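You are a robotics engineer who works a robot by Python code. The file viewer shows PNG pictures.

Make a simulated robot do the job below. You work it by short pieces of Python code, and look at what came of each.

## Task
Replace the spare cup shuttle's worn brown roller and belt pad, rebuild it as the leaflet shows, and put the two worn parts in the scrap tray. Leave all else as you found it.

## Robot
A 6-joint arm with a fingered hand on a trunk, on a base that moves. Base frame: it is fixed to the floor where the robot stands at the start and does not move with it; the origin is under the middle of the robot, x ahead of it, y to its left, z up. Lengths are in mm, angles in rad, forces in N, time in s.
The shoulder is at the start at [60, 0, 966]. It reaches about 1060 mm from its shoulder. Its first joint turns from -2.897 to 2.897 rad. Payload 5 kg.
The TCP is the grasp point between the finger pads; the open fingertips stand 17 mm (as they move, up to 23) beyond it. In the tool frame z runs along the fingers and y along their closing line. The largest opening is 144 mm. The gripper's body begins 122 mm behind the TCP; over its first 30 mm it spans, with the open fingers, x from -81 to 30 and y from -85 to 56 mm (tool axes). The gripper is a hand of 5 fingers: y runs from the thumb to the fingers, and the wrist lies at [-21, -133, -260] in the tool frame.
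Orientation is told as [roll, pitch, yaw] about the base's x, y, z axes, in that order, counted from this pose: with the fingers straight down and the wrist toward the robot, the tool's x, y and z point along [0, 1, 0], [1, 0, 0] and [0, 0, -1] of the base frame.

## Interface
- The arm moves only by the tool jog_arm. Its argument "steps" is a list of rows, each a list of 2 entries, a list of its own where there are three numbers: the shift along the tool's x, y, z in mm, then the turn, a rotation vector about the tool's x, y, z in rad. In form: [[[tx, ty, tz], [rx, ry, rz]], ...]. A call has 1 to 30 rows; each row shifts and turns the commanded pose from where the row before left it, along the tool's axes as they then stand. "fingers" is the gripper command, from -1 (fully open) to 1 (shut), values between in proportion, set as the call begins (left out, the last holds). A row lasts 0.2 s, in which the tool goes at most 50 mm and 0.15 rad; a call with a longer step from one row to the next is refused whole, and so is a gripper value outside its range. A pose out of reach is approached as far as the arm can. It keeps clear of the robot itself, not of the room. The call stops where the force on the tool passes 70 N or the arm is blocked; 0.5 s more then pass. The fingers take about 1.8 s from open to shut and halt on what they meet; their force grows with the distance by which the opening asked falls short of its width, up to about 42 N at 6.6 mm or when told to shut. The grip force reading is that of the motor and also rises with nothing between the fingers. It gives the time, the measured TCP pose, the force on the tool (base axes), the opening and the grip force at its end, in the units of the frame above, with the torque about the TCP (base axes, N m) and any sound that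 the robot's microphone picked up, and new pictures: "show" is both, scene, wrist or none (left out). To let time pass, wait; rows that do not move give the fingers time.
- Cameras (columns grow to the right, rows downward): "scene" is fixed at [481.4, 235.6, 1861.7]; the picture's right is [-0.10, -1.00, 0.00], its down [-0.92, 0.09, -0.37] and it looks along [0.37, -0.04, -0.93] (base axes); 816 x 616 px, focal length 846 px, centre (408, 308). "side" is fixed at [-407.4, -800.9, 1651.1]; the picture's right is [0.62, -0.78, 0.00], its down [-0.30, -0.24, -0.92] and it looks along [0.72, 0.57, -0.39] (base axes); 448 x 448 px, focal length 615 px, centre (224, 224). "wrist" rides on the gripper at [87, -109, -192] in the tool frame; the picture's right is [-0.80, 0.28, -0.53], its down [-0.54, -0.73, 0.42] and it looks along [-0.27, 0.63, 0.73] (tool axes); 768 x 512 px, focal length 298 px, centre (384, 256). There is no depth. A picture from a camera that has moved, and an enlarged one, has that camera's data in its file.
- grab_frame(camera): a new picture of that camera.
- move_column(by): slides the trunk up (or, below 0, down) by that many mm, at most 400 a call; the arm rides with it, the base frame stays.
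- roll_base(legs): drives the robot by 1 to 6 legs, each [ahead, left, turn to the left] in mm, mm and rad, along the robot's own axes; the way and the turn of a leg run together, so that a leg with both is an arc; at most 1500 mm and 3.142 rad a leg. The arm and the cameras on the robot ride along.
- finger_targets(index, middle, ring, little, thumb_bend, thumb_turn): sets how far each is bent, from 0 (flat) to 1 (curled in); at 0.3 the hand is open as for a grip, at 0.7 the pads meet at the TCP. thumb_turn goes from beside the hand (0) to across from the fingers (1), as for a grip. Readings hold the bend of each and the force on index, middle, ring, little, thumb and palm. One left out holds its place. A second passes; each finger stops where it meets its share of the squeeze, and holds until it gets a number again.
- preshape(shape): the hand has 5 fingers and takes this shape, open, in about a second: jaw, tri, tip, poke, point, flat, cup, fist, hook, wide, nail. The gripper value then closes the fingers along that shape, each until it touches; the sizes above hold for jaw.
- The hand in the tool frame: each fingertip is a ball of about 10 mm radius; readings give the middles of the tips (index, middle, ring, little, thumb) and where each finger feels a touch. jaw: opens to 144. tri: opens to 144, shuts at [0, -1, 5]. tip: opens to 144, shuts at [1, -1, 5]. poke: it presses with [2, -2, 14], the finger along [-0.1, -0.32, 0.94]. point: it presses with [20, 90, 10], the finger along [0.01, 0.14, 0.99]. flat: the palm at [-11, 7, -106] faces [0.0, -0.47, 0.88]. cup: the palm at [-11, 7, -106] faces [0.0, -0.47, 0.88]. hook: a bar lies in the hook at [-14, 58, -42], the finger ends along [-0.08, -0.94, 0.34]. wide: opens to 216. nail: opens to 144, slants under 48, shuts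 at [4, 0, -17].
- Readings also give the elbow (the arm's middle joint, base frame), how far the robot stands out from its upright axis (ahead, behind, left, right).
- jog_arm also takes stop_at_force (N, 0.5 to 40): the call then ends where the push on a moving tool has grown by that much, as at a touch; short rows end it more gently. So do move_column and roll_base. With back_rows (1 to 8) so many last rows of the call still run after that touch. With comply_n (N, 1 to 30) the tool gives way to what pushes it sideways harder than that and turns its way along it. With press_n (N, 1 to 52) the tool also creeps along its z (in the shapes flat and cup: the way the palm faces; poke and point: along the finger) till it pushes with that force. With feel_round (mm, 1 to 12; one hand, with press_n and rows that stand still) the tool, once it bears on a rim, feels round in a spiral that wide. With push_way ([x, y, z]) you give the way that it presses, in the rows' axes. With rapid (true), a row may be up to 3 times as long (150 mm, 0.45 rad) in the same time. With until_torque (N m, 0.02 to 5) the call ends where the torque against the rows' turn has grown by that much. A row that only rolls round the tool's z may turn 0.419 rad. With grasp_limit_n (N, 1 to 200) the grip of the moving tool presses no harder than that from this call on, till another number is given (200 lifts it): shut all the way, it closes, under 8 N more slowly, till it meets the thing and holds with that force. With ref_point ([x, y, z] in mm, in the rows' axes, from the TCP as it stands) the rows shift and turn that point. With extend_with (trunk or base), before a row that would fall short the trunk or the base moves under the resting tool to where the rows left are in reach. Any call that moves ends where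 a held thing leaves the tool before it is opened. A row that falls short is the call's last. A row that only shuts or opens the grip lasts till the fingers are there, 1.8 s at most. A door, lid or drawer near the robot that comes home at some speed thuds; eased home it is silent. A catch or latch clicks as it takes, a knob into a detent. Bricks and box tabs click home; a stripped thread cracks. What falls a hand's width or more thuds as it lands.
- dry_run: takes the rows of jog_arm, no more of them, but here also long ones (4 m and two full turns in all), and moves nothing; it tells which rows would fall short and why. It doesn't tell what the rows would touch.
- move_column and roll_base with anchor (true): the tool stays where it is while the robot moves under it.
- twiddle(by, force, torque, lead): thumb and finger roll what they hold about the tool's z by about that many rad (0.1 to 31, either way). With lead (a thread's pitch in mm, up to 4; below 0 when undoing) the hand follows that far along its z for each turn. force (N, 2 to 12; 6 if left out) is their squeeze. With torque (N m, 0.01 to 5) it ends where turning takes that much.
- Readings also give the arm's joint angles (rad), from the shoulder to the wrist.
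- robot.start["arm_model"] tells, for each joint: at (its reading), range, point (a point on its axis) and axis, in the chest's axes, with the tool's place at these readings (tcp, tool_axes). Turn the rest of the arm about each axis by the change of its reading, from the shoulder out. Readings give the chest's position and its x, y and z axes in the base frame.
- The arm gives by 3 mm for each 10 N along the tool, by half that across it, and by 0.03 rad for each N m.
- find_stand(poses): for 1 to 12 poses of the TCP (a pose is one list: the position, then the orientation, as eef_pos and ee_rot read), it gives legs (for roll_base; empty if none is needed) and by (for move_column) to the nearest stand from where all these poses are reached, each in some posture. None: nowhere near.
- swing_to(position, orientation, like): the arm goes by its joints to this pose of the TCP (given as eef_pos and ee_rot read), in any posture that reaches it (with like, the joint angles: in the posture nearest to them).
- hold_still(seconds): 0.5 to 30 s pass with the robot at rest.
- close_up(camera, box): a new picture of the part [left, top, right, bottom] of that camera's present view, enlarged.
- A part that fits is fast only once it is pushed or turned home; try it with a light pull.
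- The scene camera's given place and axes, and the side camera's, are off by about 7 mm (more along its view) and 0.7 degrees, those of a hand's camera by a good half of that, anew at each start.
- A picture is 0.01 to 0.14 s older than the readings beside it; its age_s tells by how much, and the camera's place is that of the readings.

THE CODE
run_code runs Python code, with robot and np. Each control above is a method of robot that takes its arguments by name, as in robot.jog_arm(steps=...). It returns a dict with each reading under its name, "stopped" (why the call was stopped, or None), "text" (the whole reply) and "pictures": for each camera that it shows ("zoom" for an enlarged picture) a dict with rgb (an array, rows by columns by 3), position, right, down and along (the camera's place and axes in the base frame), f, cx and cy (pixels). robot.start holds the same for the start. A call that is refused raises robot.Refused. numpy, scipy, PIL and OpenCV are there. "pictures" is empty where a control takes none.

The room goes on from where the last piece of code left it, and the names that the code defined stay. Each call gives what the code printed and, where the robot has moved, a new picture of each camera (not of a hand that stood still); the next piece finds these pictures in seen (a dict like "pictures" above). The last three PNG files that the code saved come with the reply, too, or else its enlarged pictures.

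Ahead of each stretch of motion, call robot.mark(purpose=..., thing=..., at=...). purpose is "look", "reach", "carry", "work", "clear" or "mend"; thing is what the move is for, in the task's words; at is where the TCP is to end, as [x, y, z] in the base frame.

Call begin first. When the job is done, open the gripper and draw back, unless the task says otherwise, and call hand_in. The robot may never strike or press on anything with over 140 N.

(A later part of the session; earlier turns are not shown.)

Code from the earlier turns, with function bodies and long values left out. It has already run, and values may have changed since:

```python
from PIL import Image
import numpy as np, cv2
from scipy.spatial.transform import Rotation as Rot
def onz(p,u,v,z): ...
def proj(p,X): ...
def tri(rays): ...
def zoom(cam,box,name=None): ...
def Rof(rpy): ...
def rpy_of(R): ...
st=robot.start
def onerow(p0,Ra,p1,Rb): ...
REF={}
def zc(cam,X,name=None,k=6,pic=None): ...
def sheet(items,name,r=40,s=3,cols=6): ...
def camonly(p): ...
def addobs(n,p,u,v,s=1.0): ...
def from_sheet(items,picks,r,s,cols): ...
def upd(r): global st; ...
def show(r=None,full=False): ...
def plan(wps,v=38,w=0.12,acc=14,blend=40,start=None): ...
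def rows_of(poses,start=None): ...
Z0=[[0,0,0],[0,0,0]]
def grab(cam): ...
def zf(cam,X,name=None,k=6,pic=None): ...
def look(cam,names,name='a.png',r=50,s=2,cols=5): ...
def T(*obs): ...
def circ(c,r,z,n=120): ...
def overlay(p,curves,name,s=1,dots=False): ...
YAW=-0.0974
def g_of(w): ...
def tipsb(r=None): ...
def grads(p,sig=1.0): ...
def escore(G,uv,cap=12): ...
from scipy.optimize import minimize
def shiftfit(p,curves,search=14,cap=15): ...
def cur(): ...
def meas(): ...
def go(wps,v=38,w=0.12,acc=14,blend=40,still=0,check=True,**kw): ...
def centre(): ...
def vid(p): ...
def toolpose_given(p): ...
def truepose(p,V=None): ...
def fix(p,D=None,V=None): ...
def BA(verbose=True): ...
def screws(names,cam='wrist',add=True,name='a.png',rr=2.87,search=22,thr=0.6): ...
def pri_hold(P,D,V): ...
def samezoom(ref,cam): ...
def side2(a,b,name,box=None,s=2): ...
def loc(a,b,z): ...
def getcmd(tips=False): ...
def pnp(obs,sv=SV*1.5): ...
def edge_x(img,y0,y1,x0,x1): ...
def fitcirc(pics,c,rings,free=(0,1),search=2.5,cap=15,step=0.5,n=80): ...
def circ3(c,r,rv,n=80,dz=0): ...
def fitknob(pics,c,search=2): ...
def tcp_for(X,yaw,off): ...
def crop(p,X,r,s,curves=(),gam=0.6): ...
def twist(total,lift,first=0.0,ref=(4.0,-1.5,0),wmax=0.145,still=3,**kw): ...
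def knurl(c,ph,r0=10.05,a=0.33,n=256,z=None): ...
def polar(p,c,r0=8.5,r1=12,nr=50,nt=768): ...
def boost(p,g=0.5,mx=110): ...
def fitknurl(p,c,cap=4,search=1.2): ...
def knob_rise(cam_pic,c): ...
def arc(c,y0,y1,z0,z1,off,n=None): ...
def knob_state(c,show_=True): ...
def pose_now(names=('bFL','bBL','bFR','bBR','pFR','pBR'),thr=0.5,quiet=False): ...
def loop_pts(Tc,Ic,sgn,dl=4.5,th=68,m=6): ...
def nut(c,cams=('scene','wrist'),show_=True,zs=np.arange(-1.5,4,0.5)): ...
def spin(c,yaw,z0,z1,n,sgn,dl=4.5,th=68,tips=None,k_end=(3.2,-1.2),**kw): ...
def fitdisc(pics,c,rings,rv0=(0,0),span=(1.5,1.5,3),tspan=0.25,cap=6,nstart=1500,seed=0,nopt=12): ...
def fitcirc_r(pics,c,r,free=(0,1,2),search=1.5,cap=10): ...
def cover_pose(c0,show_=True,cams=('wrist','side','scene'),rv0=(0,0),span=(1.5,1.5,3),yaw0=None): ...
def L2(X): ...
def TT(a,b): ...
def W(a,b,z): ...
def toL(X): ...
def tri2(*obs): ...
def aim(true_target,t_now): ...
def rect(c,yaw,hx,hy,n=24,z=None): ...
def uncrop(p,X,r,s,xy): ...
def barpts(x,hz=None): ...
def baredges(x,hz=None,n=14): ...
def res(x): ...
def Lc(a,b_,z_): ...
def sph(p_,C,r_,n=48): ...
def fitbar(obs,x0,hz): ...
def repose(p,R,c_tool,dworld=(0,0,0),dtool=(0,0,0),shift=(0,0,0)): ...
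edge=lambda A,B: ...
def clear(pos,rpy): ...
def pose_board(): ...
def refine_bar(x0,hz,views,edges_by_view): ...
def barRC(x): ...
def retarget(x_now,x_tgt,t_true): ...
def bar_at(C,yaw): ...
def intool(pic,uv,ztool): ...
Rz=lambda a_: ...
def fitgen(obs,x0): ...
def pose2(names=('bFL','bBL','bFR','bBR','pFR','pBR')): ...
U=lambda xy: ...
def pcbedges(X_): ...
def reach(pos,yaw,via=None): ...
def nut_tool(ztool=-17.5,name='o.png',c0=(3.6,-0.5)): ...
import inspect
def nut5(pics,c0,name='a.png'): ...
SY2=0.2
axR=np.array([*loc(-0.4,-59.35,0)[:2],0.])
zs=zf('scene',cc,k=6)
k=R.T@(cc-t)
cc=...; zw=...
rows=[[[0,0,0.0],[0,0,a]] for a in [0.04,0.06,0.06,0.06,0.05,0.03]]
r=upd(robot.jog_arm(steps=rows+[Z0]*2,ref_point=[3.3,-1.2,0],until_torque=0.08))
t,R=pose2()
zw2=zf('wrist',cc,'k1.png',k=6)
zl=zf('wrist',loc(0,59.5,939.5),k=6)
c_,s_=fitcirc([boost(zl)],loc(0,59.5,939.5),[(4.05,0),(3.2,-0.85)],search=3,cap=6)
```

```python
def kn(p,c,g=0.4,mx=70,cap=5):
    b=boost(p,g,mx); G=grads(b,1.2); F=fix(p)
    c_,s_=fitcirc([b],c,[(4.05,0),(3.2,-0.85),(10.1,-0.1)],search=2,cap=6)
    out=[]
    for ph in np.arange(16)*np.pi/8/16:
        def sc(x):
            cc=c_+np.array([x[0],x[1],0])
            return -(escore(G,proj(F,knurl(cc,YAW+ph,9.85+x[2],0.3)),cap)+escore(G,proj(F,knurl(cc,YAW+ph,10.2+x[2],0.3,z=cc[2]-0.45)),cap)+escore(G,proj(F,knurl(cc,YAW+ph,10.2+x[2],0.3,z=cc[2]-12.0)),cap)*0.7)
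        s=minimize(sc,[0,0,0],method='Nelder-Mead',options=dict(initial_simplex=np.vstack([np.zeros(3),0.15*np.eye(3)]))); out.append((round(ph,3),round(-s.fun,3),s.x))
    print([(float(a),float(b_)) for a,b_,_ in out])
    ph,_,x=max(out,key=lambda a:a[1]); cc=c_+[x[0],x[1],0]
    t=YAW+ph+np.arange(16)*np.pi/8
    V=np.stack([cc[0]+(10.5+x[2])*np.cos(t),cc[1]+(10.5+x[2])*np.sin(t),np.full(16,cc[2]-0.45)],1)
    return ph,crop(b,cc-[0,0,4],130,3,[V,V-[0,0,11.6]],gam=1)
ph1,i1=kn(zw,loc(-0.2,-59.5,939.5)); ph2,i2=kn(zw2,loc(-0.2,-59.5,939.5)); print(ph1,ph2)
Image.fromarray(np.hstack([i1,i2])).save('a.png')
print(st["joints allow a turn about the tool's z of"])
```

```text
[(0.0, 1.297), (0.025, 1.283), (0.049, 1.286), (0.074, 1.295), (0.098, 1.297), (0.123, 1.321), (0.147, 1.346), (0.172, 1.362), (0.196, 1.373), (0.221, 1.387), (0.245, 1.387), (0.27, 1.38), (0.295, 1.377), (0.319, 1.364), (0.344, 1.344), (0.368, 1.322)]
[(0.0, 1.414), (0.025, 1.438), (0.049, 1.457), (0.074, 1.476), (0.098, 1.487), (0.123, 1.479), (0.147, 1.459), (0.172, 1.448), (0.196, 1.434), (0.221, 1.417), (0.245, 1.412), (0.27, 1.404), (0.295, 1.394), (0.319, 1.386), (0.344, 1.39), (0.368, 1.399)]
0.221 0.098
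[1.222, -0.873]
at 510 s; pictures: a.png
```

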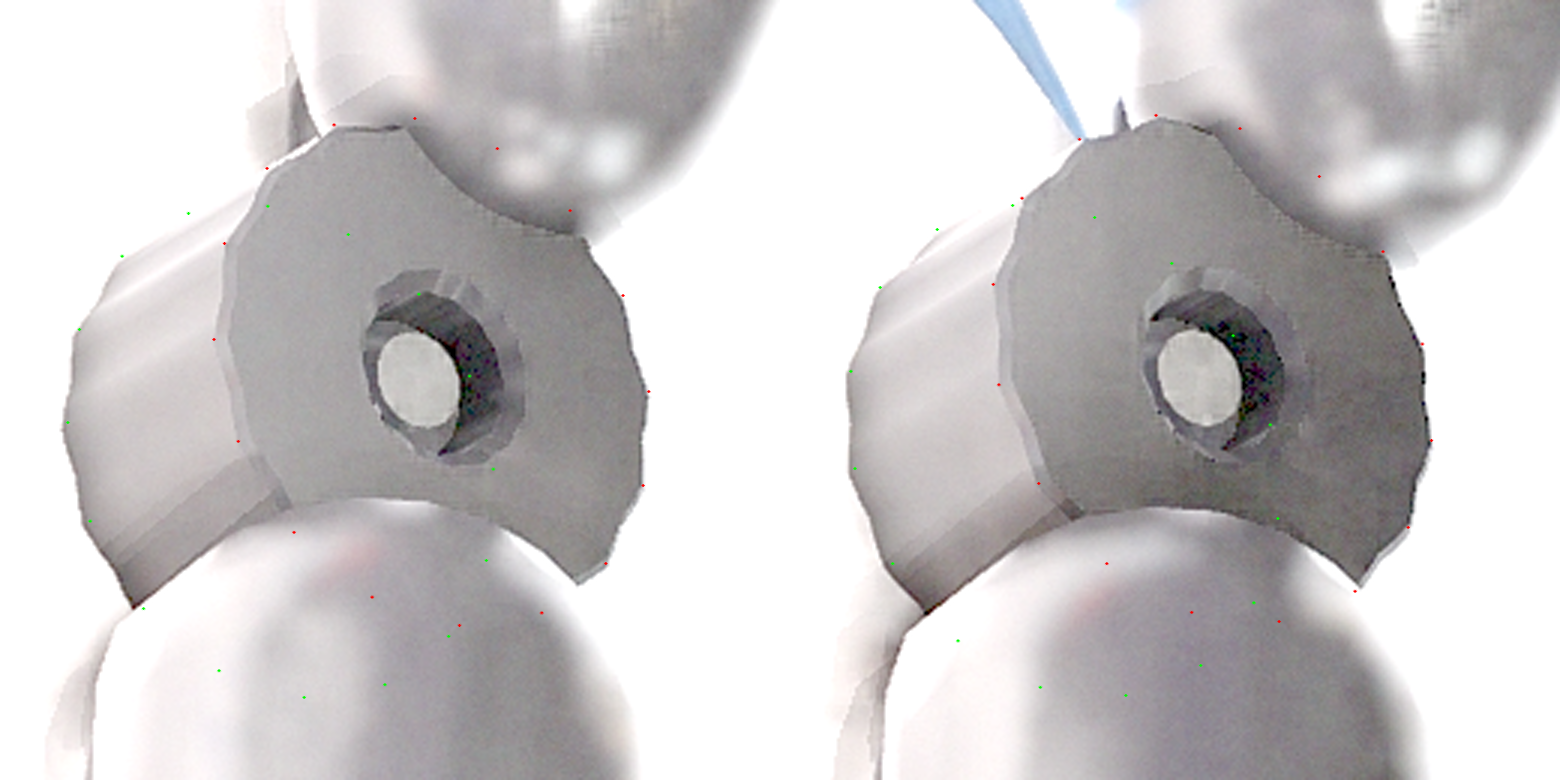

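```python
import types
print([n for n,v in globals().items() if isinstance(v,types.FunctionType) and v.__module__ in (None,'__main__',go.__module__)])
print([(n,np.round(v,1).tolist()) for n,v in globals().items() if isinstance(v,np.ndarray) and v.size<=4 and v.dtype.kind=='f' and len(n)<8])
print(REF.keys())
H0=np.array([701,-130,911.])
hs=zf('scene',H0,'h1.png',k=6); hd=zf('side',H0-[0,0,10],'h2.png',k=6)
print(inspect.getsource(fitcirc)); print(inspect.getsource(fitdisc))
```

```text
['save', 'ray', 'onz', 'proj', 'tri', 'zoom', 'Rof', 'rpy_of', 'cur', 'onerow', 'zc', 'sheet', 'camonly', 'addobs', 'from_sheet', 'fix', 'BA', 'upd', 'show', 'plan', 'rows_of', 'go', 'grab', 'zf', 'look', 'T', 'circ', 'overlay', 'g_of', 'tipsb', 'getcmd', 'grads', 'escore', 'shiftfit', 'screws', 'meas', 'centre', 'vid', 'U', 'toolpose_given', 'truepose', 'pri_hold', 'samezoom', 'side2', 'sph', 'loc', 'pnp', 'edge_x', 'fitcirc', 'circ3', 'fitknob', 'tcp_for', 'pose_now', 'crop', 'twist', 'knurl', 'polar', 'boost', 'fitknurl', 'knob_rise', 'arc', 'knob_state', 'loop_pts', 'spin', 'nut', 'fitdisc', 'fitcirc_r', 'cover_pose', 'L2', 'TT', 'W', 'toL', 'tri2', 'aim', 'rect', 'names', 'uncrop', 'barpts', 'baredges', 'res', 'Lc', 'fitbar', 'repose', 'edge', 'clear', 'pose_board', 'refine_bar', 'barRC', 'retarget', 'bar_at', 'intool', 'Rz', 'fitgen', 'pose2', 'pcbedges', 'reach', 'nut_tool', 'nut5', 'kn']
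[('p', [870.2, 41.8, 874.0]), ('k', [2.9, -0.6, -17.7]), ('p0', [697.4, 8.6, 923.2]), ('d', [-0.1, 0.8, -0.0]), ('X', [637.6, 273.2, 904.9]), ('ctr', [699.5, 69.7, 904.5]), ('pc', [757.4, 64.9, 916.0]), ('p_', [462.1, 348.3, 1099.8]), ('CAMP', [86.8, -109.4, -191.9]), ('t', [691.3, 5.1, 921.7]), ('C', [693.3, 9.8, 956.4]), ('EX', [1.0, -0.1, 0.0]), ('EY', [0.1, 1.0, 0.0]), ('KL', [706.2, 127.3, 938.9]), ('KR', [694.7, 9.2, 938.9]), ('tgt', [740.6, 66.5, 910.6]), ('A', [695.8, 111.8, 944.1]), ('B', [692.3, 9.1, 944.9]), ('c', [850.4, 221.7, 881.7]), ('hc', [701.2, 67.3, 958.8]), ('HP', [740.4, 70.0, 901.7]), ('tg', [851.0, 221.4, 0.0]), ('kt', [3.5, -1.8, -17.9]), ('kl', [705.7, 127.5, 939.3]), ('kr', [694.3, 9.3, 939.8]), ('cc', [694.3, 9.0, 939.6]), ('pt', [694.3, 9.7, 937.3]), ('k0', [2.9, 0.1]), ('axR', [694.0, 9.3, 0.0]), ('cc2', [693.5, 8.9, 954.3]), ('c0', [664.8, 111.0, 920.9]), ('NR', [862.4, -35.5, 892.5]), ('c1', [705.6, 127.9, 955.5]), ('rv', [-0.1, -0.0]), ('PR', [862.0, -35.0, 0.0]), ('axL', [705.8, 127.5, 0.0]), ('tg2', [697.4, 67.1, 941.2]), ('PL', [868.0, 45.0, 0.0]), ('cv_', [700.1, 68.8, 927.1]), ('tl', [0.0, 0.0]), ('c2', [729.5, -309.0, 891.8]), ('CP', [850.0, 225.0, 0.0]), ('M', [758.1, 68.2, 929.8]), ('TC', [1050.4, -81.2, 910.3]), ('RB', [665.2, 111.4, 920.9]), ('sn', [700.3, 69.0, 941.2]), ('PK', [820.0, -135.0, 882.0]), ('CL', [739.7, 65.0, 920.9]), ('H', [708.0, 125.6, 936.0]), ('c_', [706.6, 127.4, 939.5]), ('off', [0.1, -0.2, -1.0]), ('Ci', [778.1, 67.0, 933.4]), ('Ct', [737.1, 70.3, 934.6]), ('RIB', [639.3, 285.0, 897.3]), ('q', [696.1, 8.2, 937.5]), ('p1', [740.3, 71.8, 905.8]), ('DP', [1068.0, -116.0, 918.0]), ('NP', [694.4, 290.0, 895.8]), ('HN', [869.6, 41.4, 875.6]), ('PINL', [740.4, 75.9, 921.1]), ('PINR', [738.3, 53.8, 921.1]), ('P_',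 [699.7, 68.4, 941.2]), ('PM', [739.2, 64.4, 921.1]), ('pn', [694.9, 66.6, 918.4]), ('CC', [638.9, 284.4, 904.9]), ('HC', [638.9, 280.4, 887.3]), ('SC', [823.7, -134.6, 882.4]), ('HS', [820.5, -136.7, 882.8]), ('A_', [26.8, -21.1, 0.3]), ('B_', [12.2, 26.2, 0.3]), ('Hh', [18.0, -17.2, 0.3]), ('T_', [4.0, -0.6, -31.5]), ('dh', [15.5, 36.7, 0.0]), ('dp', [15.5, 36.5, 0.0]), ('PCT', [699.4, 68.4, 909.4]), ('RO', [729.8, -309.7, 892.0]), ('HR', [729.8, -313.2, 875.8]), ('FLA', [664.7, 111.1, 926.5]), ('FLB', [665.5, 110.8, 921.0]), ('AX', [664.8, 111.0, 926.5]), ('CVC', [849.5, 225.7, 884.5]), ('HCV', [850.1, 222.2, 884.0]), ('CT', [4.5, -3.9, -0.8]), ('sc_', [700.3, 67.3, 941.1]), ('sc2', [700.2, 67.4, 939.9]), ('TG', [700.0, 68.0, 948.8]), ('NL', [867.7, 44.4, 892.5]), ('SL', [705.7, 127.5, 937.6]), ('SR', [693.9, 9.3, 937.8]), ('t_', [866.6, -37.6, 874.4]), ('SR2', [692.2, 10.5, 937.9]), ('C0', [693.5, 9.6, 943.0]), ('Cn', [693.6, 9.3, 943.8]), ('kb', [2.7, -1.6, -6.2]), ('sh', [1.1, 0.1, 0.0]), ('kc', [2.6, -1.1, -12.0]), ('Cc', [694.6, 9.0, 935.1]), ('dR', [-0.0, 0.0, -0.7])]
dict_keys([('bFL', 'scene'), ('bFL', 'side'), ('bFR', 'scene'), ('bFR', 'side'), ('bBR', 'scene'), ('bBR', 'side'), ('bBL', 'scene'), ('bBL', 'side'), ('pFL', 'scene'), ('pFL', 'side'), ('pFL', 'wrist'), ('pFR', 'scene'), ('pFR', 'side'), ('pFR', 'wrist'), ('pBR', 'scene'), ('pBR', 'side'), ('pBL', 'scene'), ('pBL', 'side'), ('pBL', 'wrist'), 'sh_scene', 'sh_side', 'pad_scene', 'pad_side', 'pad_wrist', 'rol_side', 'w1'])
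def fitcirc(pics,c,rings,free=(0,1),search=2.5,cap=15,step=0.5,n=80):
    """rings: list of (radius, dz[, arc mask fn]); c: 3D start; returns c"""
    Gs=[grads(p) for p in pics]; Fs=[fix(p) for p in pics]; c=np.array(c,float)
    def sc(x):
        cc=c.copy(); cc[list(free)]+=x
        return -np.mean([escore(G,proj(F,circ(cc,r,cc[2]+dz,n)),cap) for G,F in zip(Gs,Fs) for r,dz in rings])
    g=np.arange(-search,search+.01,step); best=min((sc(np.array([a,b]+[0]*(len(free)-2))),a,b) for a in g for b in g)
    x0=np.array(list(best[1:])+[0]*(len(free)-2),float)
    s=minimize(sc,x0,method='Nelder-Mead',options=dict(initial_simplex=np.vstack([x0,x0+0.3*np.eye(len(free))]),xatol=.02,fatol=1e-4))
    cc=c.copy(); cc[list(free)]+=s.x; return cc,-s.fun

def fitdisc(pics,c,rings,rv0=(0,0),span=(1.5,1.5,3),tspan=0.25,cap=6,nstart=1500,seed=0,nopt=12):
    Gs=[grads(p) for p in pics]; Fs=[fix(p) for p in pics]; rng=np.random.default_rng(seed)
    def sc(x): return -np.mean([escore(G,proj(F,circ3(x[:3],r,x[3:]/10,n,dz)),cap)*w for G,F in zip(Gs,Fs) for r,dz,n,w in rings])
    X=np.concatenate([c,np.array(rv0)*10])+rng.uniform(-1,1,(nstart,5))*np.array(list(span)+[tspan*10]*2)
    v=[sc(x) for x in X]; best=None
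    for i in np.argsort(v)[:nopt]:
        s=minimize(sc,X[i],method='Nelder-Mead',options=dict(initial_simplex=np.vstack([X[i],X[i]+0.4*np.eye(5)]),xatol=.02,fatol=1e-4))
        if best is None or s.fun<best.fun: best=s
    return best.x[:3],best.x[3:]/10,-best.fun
at 510 s; pictures: h1.png, h2.png
```

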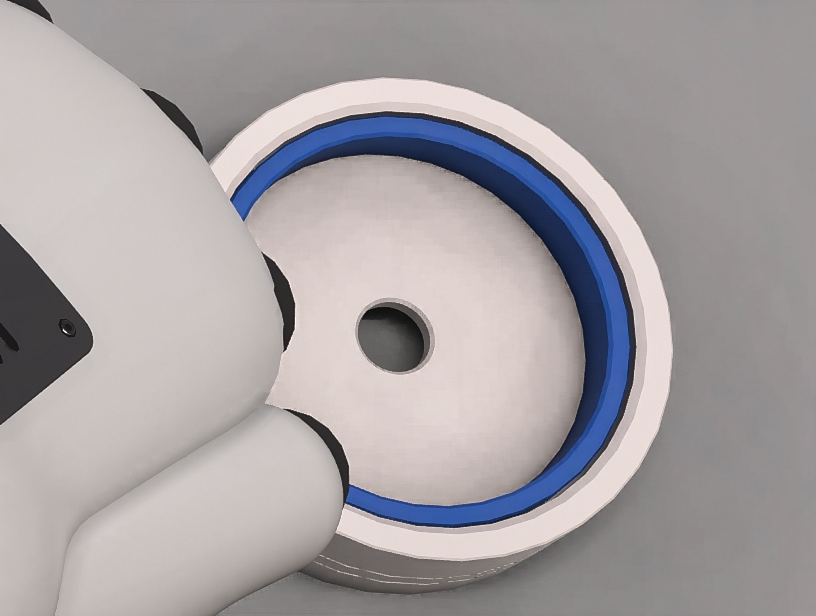

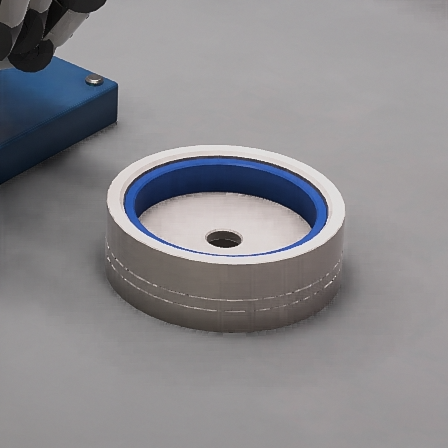

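```python
Hc,s=fitcirc([hs,hd],H0,[(47.2,0)],free=(0,1,2),search=5,cap=10,step=0.5,n=160); print(Hc,s)
G=grads(hs); F=fix(hs)
prof=[(round(r_,1),round(escore(G,proj(F,circ(Hc,r_,Hc[2],200)),10),2)) for r_ in np.arange(36,49,0.4)]; print(prof)
ch,s=fitcirc([hs,hd],Hc-[0,0,17],[(7.4,0)],free=(0,1,2),search=3,cap=10); print(ch,s)
Image.fromarray(np.hstack([crop(hs,Hc-[0,0,5],290,1,[circ(Hc,47.2,Hc[2],60),circ(ch,7.4,ch[2],20)],gam=1),crop(hd,Hc-[0,0,15],145,2,[circ(Hc,47.2,Hc[2],60),circ(Hc,47.2,880,60)],gam=1)])).save('a.png')
a=np.asarray(REF['sh_scene']['rgb']).astype(np.uint8); b=np.asarray(REF['sh_side']['rgb']).astype(np.uint8)
Image.fromarray(np.hstack([a,cv2.resize(b,(616,616),interpolation=cv2.INTER_CUBIC)])).save('b.png')
zoom('scene',[255,160,455,245],'c.png')
P0,P1=REF['sh_scene'],REF['sh_side']
print(fitcirc([P0,P1],np.array([700.5,68,958.]),[(47.2,0)],free=(0,1,2),search=2,cap=10,n=160))
```

```text
[ 699.02 -131.87  912.36] 0.7880329479388322
[(np.float64(36.0), np.float64(0.32)), (np.float64(36.4), np.float64(0.28)), (np.float64(36.8), np.float64(0.25)), (np.float64(37.2), np.float64(0.17)), (np.float64(37.6), np.float64(0.09)), (np.float64(38.0), np.float64(0.04)), (np.float64(38.4), np.float64(0.06)), (np.float64(38.8), np.float64(0.22)), (np.float64(39.2), np.float64(0.37)), (np.float64(39.6), np.float64(0.35)), (np.float64(40.0), np.float64(0.5)), (np.float64(40.4), np.float64(0.68)), (np.float64(40.8), np.float64(0.52)), (np.float64(41.2), np.float64(0.22)), (np.float64(41.6), np.float64(0.03)), (np.float64(42.0), np.float64(0.12)), (np.float64(42.4), np.float64(0.33)), (np.float64(42.8), np.float64(0.1)), (np.float64(43.2), np.float64(0.01)), (np.float64(43.6), np.float64(0.01)), (np.float64(44.0), np.float64(0.01)), (np.float64(44.4), np.float64(0.01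)), (np.float64(44.8), np.float64(0.01)), (np.float64(45.2), np.float64(0.01)), (np.float64(45.6), np.float64(0.01)), (np.float64(46.0), np.float64(0.01)), (np.float64(46.4), np.float64(0.03)), (np.float64(46.8), np.float64(0.24)), (np.float64(47.2), np.float64(0.66)), (np.float64(47.6), np.float64(0.41)), (np.float64(48.0), np.float64(0.06)), (np.float64(48.4), np.float64(0.04)), (np.float64(48.8), np.float64(0.04))]
[ 699.31 -131.68  895.29] 0.8331970827682873
(array([700.17,  68.66, 958.45]), np.float64(0.8090377881771516))
at 510 s; pictures: a.png, b.png, c.png
```

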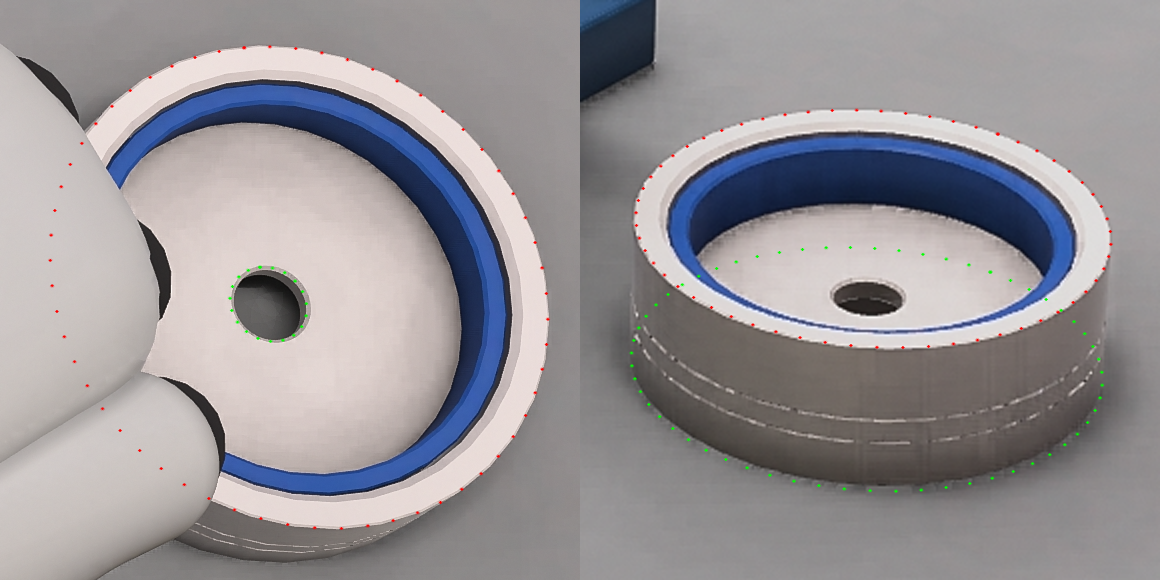

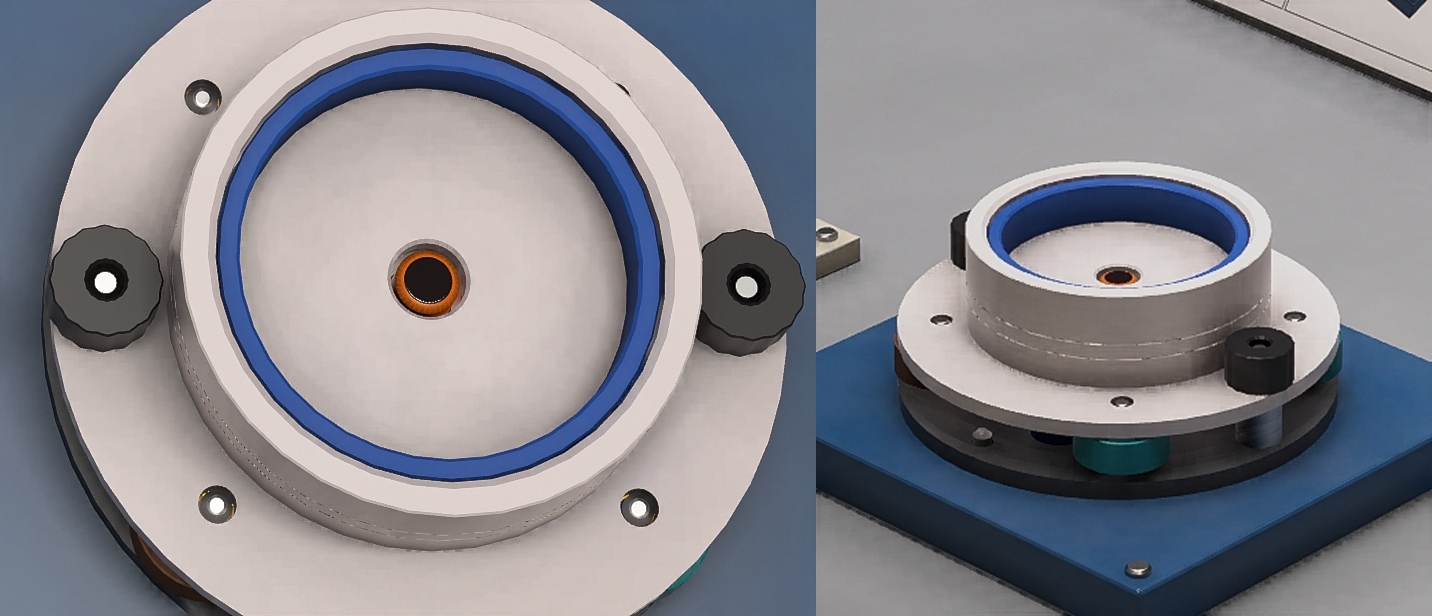

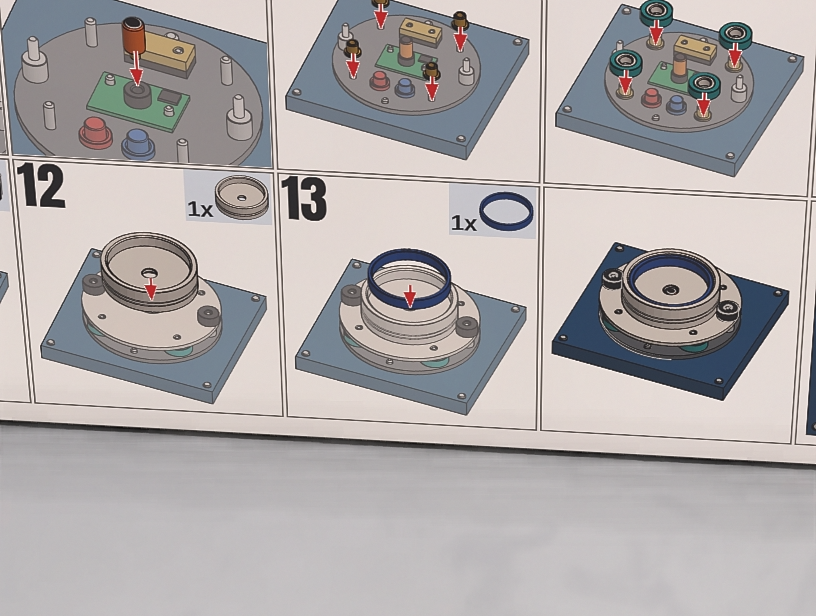

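```python
Hc=np.array([699.15,-131.8,912.0])
robot.mark(purpose='clear',thing='right thumb nut',at=[691,5,946])
r=upd(robot.jog_arm(steps=[Z0]*4+[[[0,0,-4],[0,0,0]],[[0,0,-10],[0,0,0]],[[0,0,-10],[0,0,0]]],fingers=g_of(28))); show(r)
HY=-0.1
q=tcp_for(Hc,HY,(-2.0,0.5)); q[2]=948
robot.mark(purpose='reach',thing='cup holder',at=[float(q[0]),float(q[1]),906])
p0,_=getcmd()
r=go([(p0+[1,-15,17],[0,0,-0.9]),(q,[0,0,HY])],v=36,w=0.14,acc=14,blend=30,fingers=g_of(60))
r=upd(robot.preshape(shape='tri')); show(r)
zr=zf('scene',loc(0,-59.5,939.4),k=6)
c_,s_=fitcirc([boost(zr)],loc(-0.1,-59.5,939.4),[(4.05,0),(10.1,-0.1)],search=2,cap=6); print('right nut',toL(c_),s_,fitknurl(zr,c_,search=0.4),knob_rise(zr,c_))
zl=zf('scene',loc(0,59.5,939.4),k=6)
c_,s_=fitcirc([boost(zl)],loc(-0.1,59.5,939.4),[(4.05,0),(10.1,-0.1)],search=2,cap=6); print('left nut',toL(c_),s_,fitknurl(zl,c_,search=0.4),knob_rise(zl,c_))
zs=zf('scene',loc(0,0,935),'s1.png',k=5); zd=zf('side',loc(0,0,925),'s2.png',k=6)
```

```text
t 513.6 pos [692.5, 5.9, 945.1] rot [0.007, 0.0, -1.0] F [-0.4, 0.3, 0.6] T [-0.02, 0.06, 0.0] w 28.5 gf 0.2 stop None
  ff [0.0, 0.0, 0.1, 0.0, 0.1, 0.0] tips [[2.6, 24.4, -15.9], [-11.5, -5.1, -67.6], [-35.6, -10.5, -78.9], [-51.3, -11.6, -87.6], [4.4, -26.0, -18.2]]
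t 515.8 pos [698.0, -129.9, 949.0] rot [0.002, -0.001, -0.096] F [0.3, -0.4, 0.2] T [-0.01, 0.0, -0.01] w 59.9 gf 0.1 stop None
  ff [0.0, 0.0, 0.0, 0.0, 0.0, 0.1] tips [[-0.5, 40.8, -4.9], [-11.5, -5.1, -67.6], [-35.6, -10.5, -78.9], [-51.3, -11.6, -87.6], [0.4, -41.2, -6.3]]
t 516.7 pos [698.1, -129.7, 948.7] rot [0.004, 0.001, -0.098] F [0.1, 0.0, -0.2] T [0.01, -0.01, -0.01] w 135.2 gf 0.1 stop None
  ff [0.0, 0.0, 0.1, 0.1, 0.0, 0.1] tips [[10.7, 79.3, 5.8], [-11.6, 76.2, 5.8], [-35.6, -10.5, -78.9], [-51.3, -11.6, -87.6], [0.3, -82.1, 3.3]]
right nut [  0.7 -59.3 939.4] 0.9151122050656308 (array([694.82,   9.23, 939.4 ]), np.float64(0.09112660257941783), np.float64(2.2746708696147984)) (array([694.95,   9.24, 939.4 ]), 2.11, 0.05, np.float64(0.95), np.float64(0.99))
left nut [  0.95  59.75 939.4 ] 0.9280277927058996 (array([706.85, 127.63, 939.4 ]), np.float64(0.07087867022425128), np.float64(2.263556311525694)) (array([706.91, 127.54, 939.4 ]), 2.37, -0.13, np.float64(0.82), np.float64(0.97))
at 517 s; pictures: scene, wrist, side, s1.png, s2.png
```

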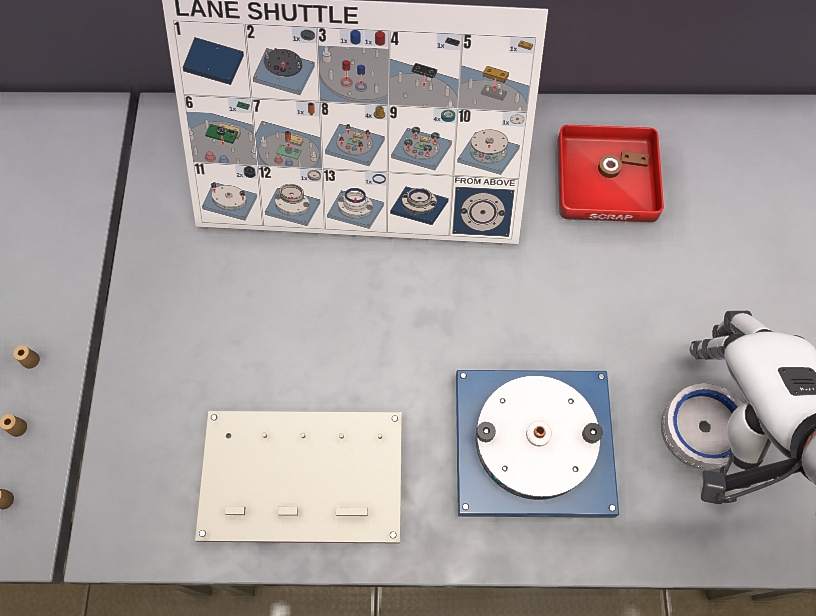

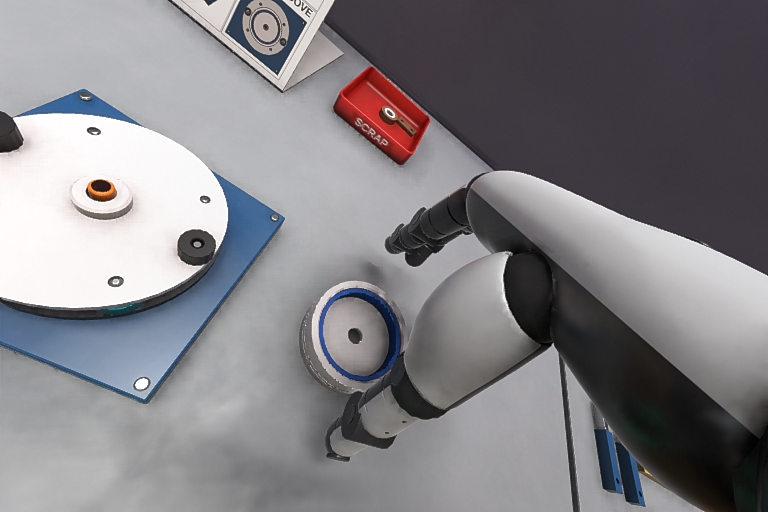

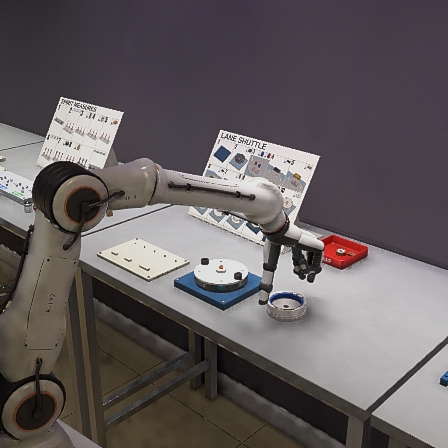

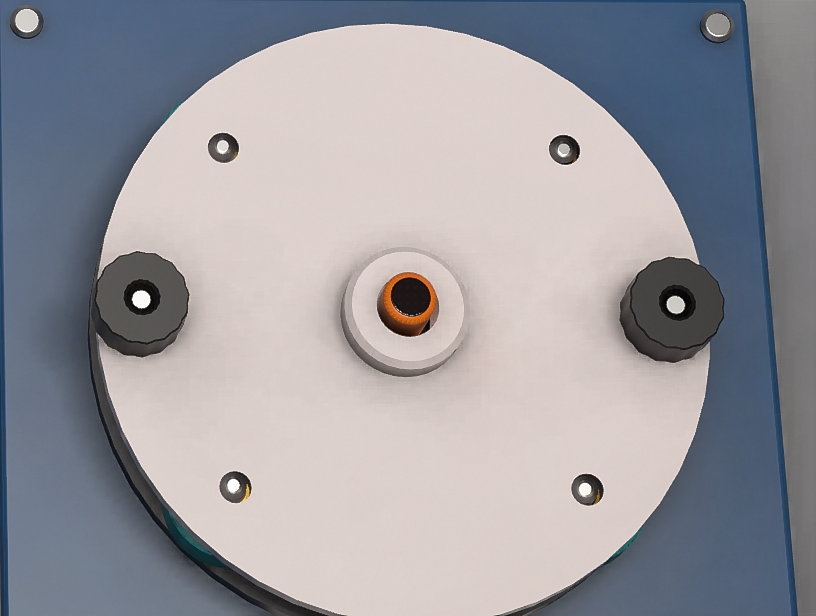

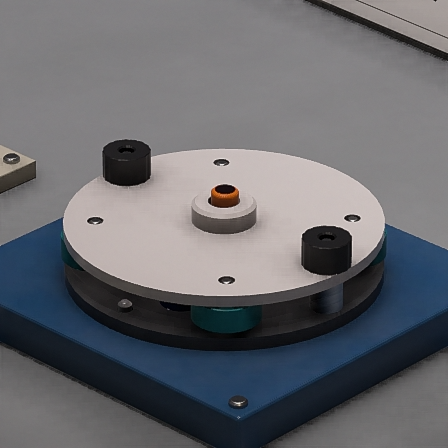

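```python
zs=zf('scene',loc(0,0,935),k=6); zd=zf('side',loc(0,0,930),k=6)
G=grads(zs); F=fix(zs)
bc,s=fitcirc([zs,zd],loc(0.6,0,936),[(12.6,0),(14,-1.5)],free=(0,1,2),search=2,cap=8); print('boss',bc,toL(bc),s)
cv,s=fitcirc([zs,zd],loc(0.6,0,927),[(70,0)],free=(0,1,2),search=2,cap=8,n=200); print('cover',cv,toL(cv),s)
hw=zf('wrist',Hc,k=4); t_,R_=truepose(hw)
hcw,s=fitcirc([hw],Hc,[(47.25,0),(40.4,-2)],search=4,cap=10,n=160); print('wrist',hcw,s,R_.T@(hcw-t_),t_,getcmd()[0])
Image.fromarray(np.hstack([crop(zs,bc,120,2,[circ(bc,12.6,bc[2],24),circ(bc,14,bc[2]-1.5,24)],gam=1),crop(hw,hcw,240,1,[circ(hcw,47.25,hcw[2],48)],gam=1)])).save('a.png')
```

```text
boss [700.27  68.47 936.14] [  0.12   0.17 936.14] 0.5443746310773275
cover [700.35  69.64 926.64] [  0.1    1.33 926.64] 0.5032010252807503
wrist [ 697.81 -131.81  912.  ] 0.6237057759211613 [-2.13  0.11 36.86] [ 697.95 -129.71  948.86] [ 698.7  -129.95  948.  ]
at 517 s; pictures: scene, wrist, side, a.png
```

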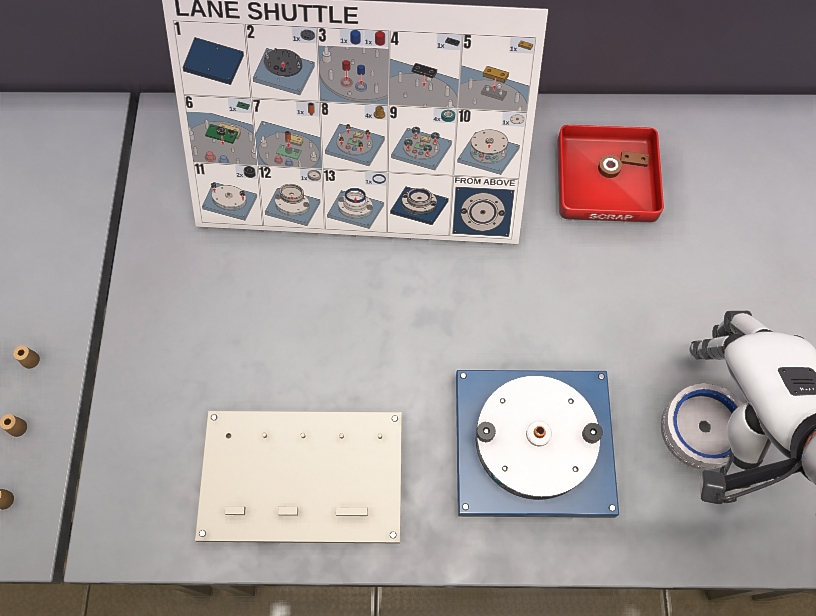

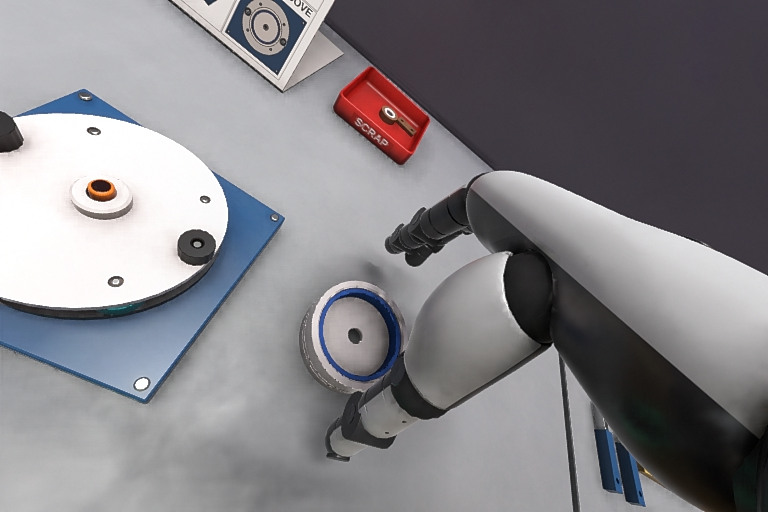

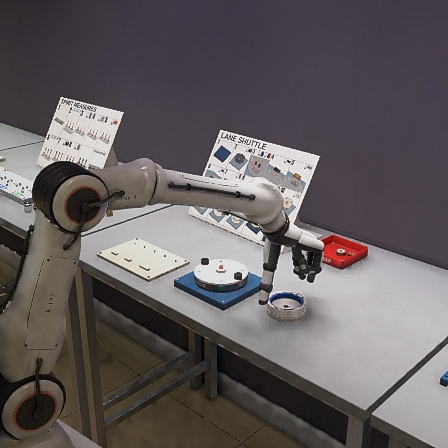

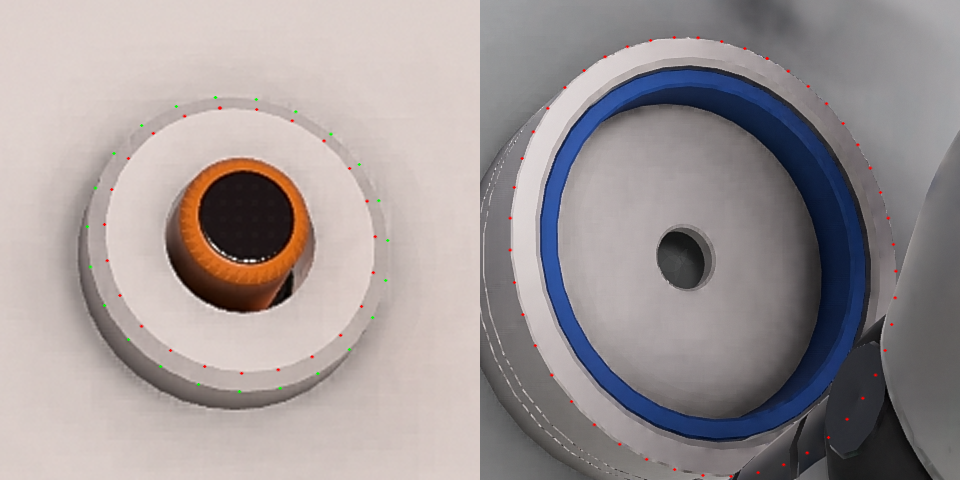

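```python
BC=np.array([700.3,68.5,936.1])
p0,Rc=getcmd()
q=p0+Rc@np.array([-1.3,0.2,0]); q[2]=905.3
r=go([(q,[0,0,HY])],v=14,acc=6,fingers=g_of(110),still=1)
print(r.get('touch'))
hw=zf('wrist',Hc,k=3); t_,R_=truepose(hw)
hcw,s=fitcirc([hw],Hc,[(47.25,0),(40.4,-2)],search=4,cap=10,n=160); k=R_.T@(hcw-t_); print('wrist',hcw,s,k,t_,getcmd()[0])
if abs(k[0]+0.5)<2.5 and abs(k[1]+0.5)<3 and not r['stopped']:
    r=upd(robot.jog_arm(steps=[Z0]*8,fingers=1,grasp_limit_n=18)); show(r); print(r.get('touch'),r.get('mean force'))
hw=zf('wrist',Hc,'h1.png',k=3); hd=zf('side',Hc,'h2.png',k=6)
```

```text
t 518.4 pos [697.9, -130.7, 905.2] rot [0.004, 0.001, -0.098] F [-0.1, 0.5, -0.4] T [-0.02, 0.01, -0.02] w 112.0 gf 0.1 stop None
  ff [0.0, 0.0, 0.0, 0.0, 0.1, 0.1] tips [[11.9, 64.8, 5.8], [-11.6, 64.7, 5.1], [-35.6, -10.5, -78.9], [-52.2, -11.9, -87.2], [-0.7, -65.6, 4.9]]
None
wrist [ 699.   -131.01  912.  ] 0.5938579713241965 [-0.76  1.23 -6.19] [ 697.84 -130.13  905.81] [ 698.8  -131.35  905.  ]
t 521.3 pos [697.9, -130.8, 905.0] rot [0.004, 0.001, -0.098] F [0.5, 0.2, 0.3] T [0.0, -0.02, 0.0] w 86.1 gf 17.9 stop None
  ff [9.4, 6.8, 0.0, 0.0, 16.9, 0.0] tips [[13.1, 51.6, 6.9], [-13.2, 52.0, 5.4], [-36.7, -8.0, -92.9], [-52.3, -8.4, -99.9], [0.3, -56.1, 4.8]]
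[[10.2, 46.7, 5.9], [-9.2, 44.2, 4.4], None, None, [-0.3, -46.8, 4.4]] [0.19, -0.07, -0.05]
at 521 s; pictures: scene, wrist, side, h1.png, h2.png
```

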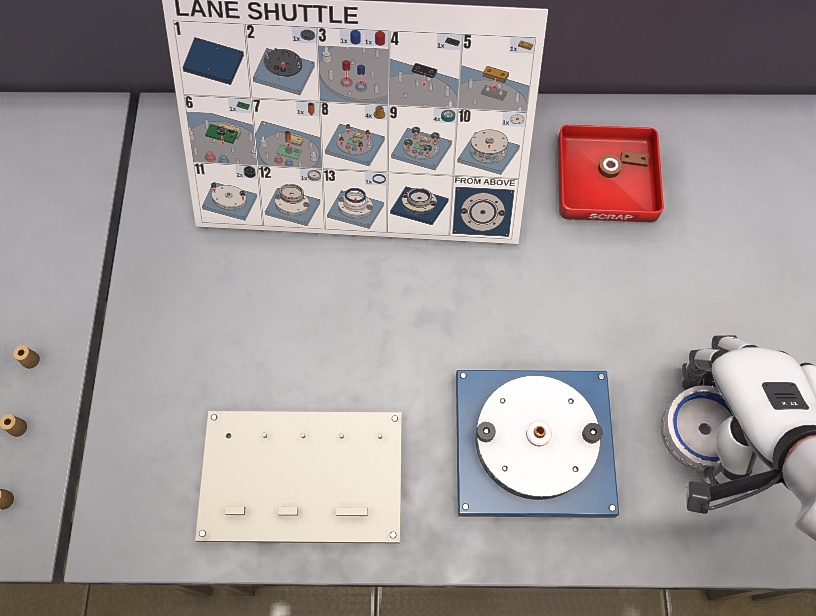

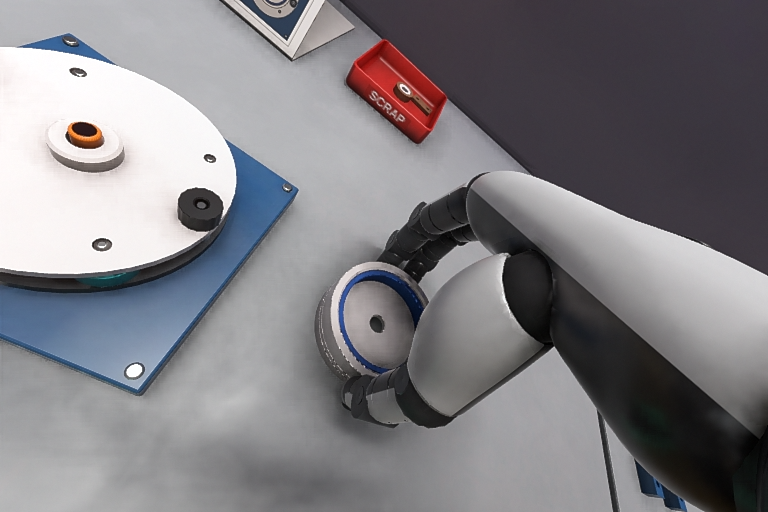

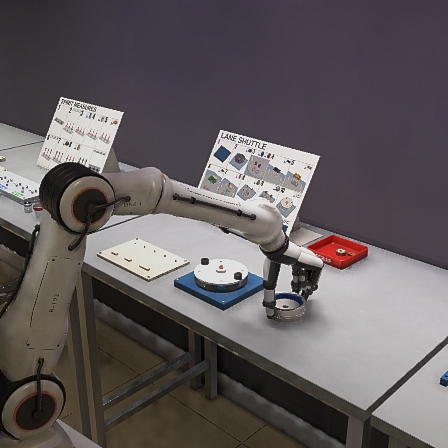

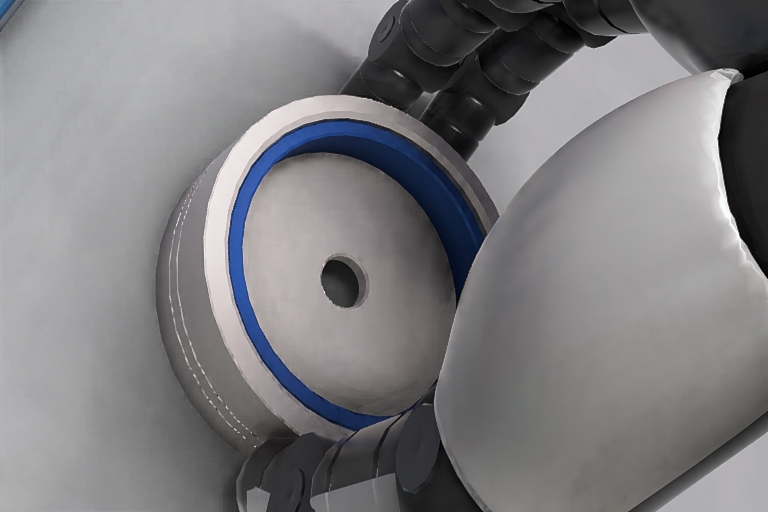

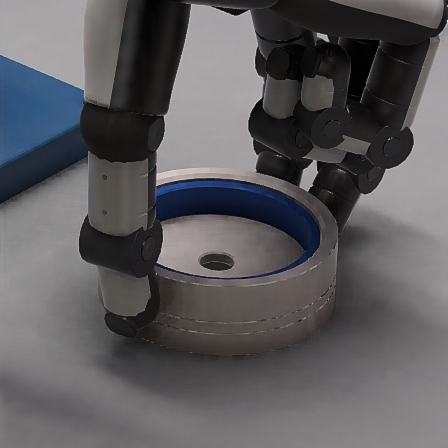

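```python
def holder(c0,cams=('wrist','side','scene'),name='a.png',span=(3,3,3),rv0=(0,0),tspan=0.08):
    pics=[zf(cm,c0-[0,0,8],k=(2.8 if cm=='wrist' else 6)) for cm in cams]
    c,rv,s=fitdisc(pics,c0,[(47.25,0,160,1),(40.4,-2,120,0.6),(7.45,-17.0,30,0.5)],rv0=rv0,span=span,tspan=tspan,cap=8,nstart=600,nopt=6)
    ims=[]
    for p in pics:
        cs=[circ3(c,47.25,rv,60,0),circ3(c,7.45,rv,16,-17),circ3(c,47.25,rv,60,-31.3)]
        r_,s_={'wrist':(240,1),'side':(160,1.5),'scene':(300,0.8)}[p['cam']]
        ims.append(crop(p,c-[0,0,12],r_,s_,cs,gam=0.8))
    Image.fromarray(np.hstack(ims)).save(name)
    Rh=Rot.from_rotvec([rv[0],rv[1],0]).as_matrix(); Bm=c+Rh@[0,0,-31.3]
    print('holder top',c,'tilt',np.round(rv,3).tolist(),'score',round(s,3),'bottom',Bm,'off boss',(Bm-BC)[:2])
    return c,Rh,Bm
hwc,s=fitcirc([hw],Hc,[(47.25,0),(40.4,-2)],search=4,cap=10,n=160); t_,R_=truepose(hw); k=R_.T@(hwc-t_); print(k)
q=tcp_for(BC,HY,(k[0],k[1])); q[2]=970.5
robot.mark(purpose='carry',thing='cup holder',at=[float(q[0]),float(q[1]),952])
p0,_=getcmd()
r=go([(p0+[0,4,80],[0,0,HY]),(np.array([q[0],q[1]-4,986]),[0,0,HY]),(q,[0,0,HY])],v=30,acc=9,blend=35,still=2); print(r.get('touch'),r.get('mean force'))
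t,R=pose2(); print(t,getcmd()[0])
c,Rh,Bm=holder(t+R@k); print('in tool',R.T@(c-t))
```

```text
[-0.46 -1.29 -6.44]
t 524.4 pos [702.6, 68.9, 970.7] rot [0.002, 0.003, -0.098] F [-0.6, -0.2, -2.0] T [0.0, -0.01, -0.03] w 85.8 gf 18.9 stop None
  ff [9.9, 7.1, 0.0, 0.0, 17.6, 0.0] tips [[13.1, 51.6, 6.9], [-13.2, 52.0, 5.4], [-36.7, -8.0, -92.9], [-52.3, -8.4, -99.9], [0.4, -55.0, 3.9]]
[[9.7, 45.9, 6.1], [-10.5, 44.7, 5.4], None, None, [-0.5, -47.0, 4.2]] [-0.41, 0.15, -1.55]
['bFL', 'bBL', 'bFR', 'pFR', 'pBR'] true [702.6   69.01 970.9 ] [-0.0001, 0.001, -0.0973] corr [-0.63 -0.01  0.32] rms 0.49
[702.6   69.01 970.9 ] [701.8  68.8 971. ]
holder top [701.03  68.77 977.82] tilt [-0.001, 0.013] score 0.358 bottom [700.64  68.74 946.52] off boss [0.34 0.24]
in tool [-0.39 -1.55 -6.91]
at 524 s; pictures: scene, wrist, side, a.png
```

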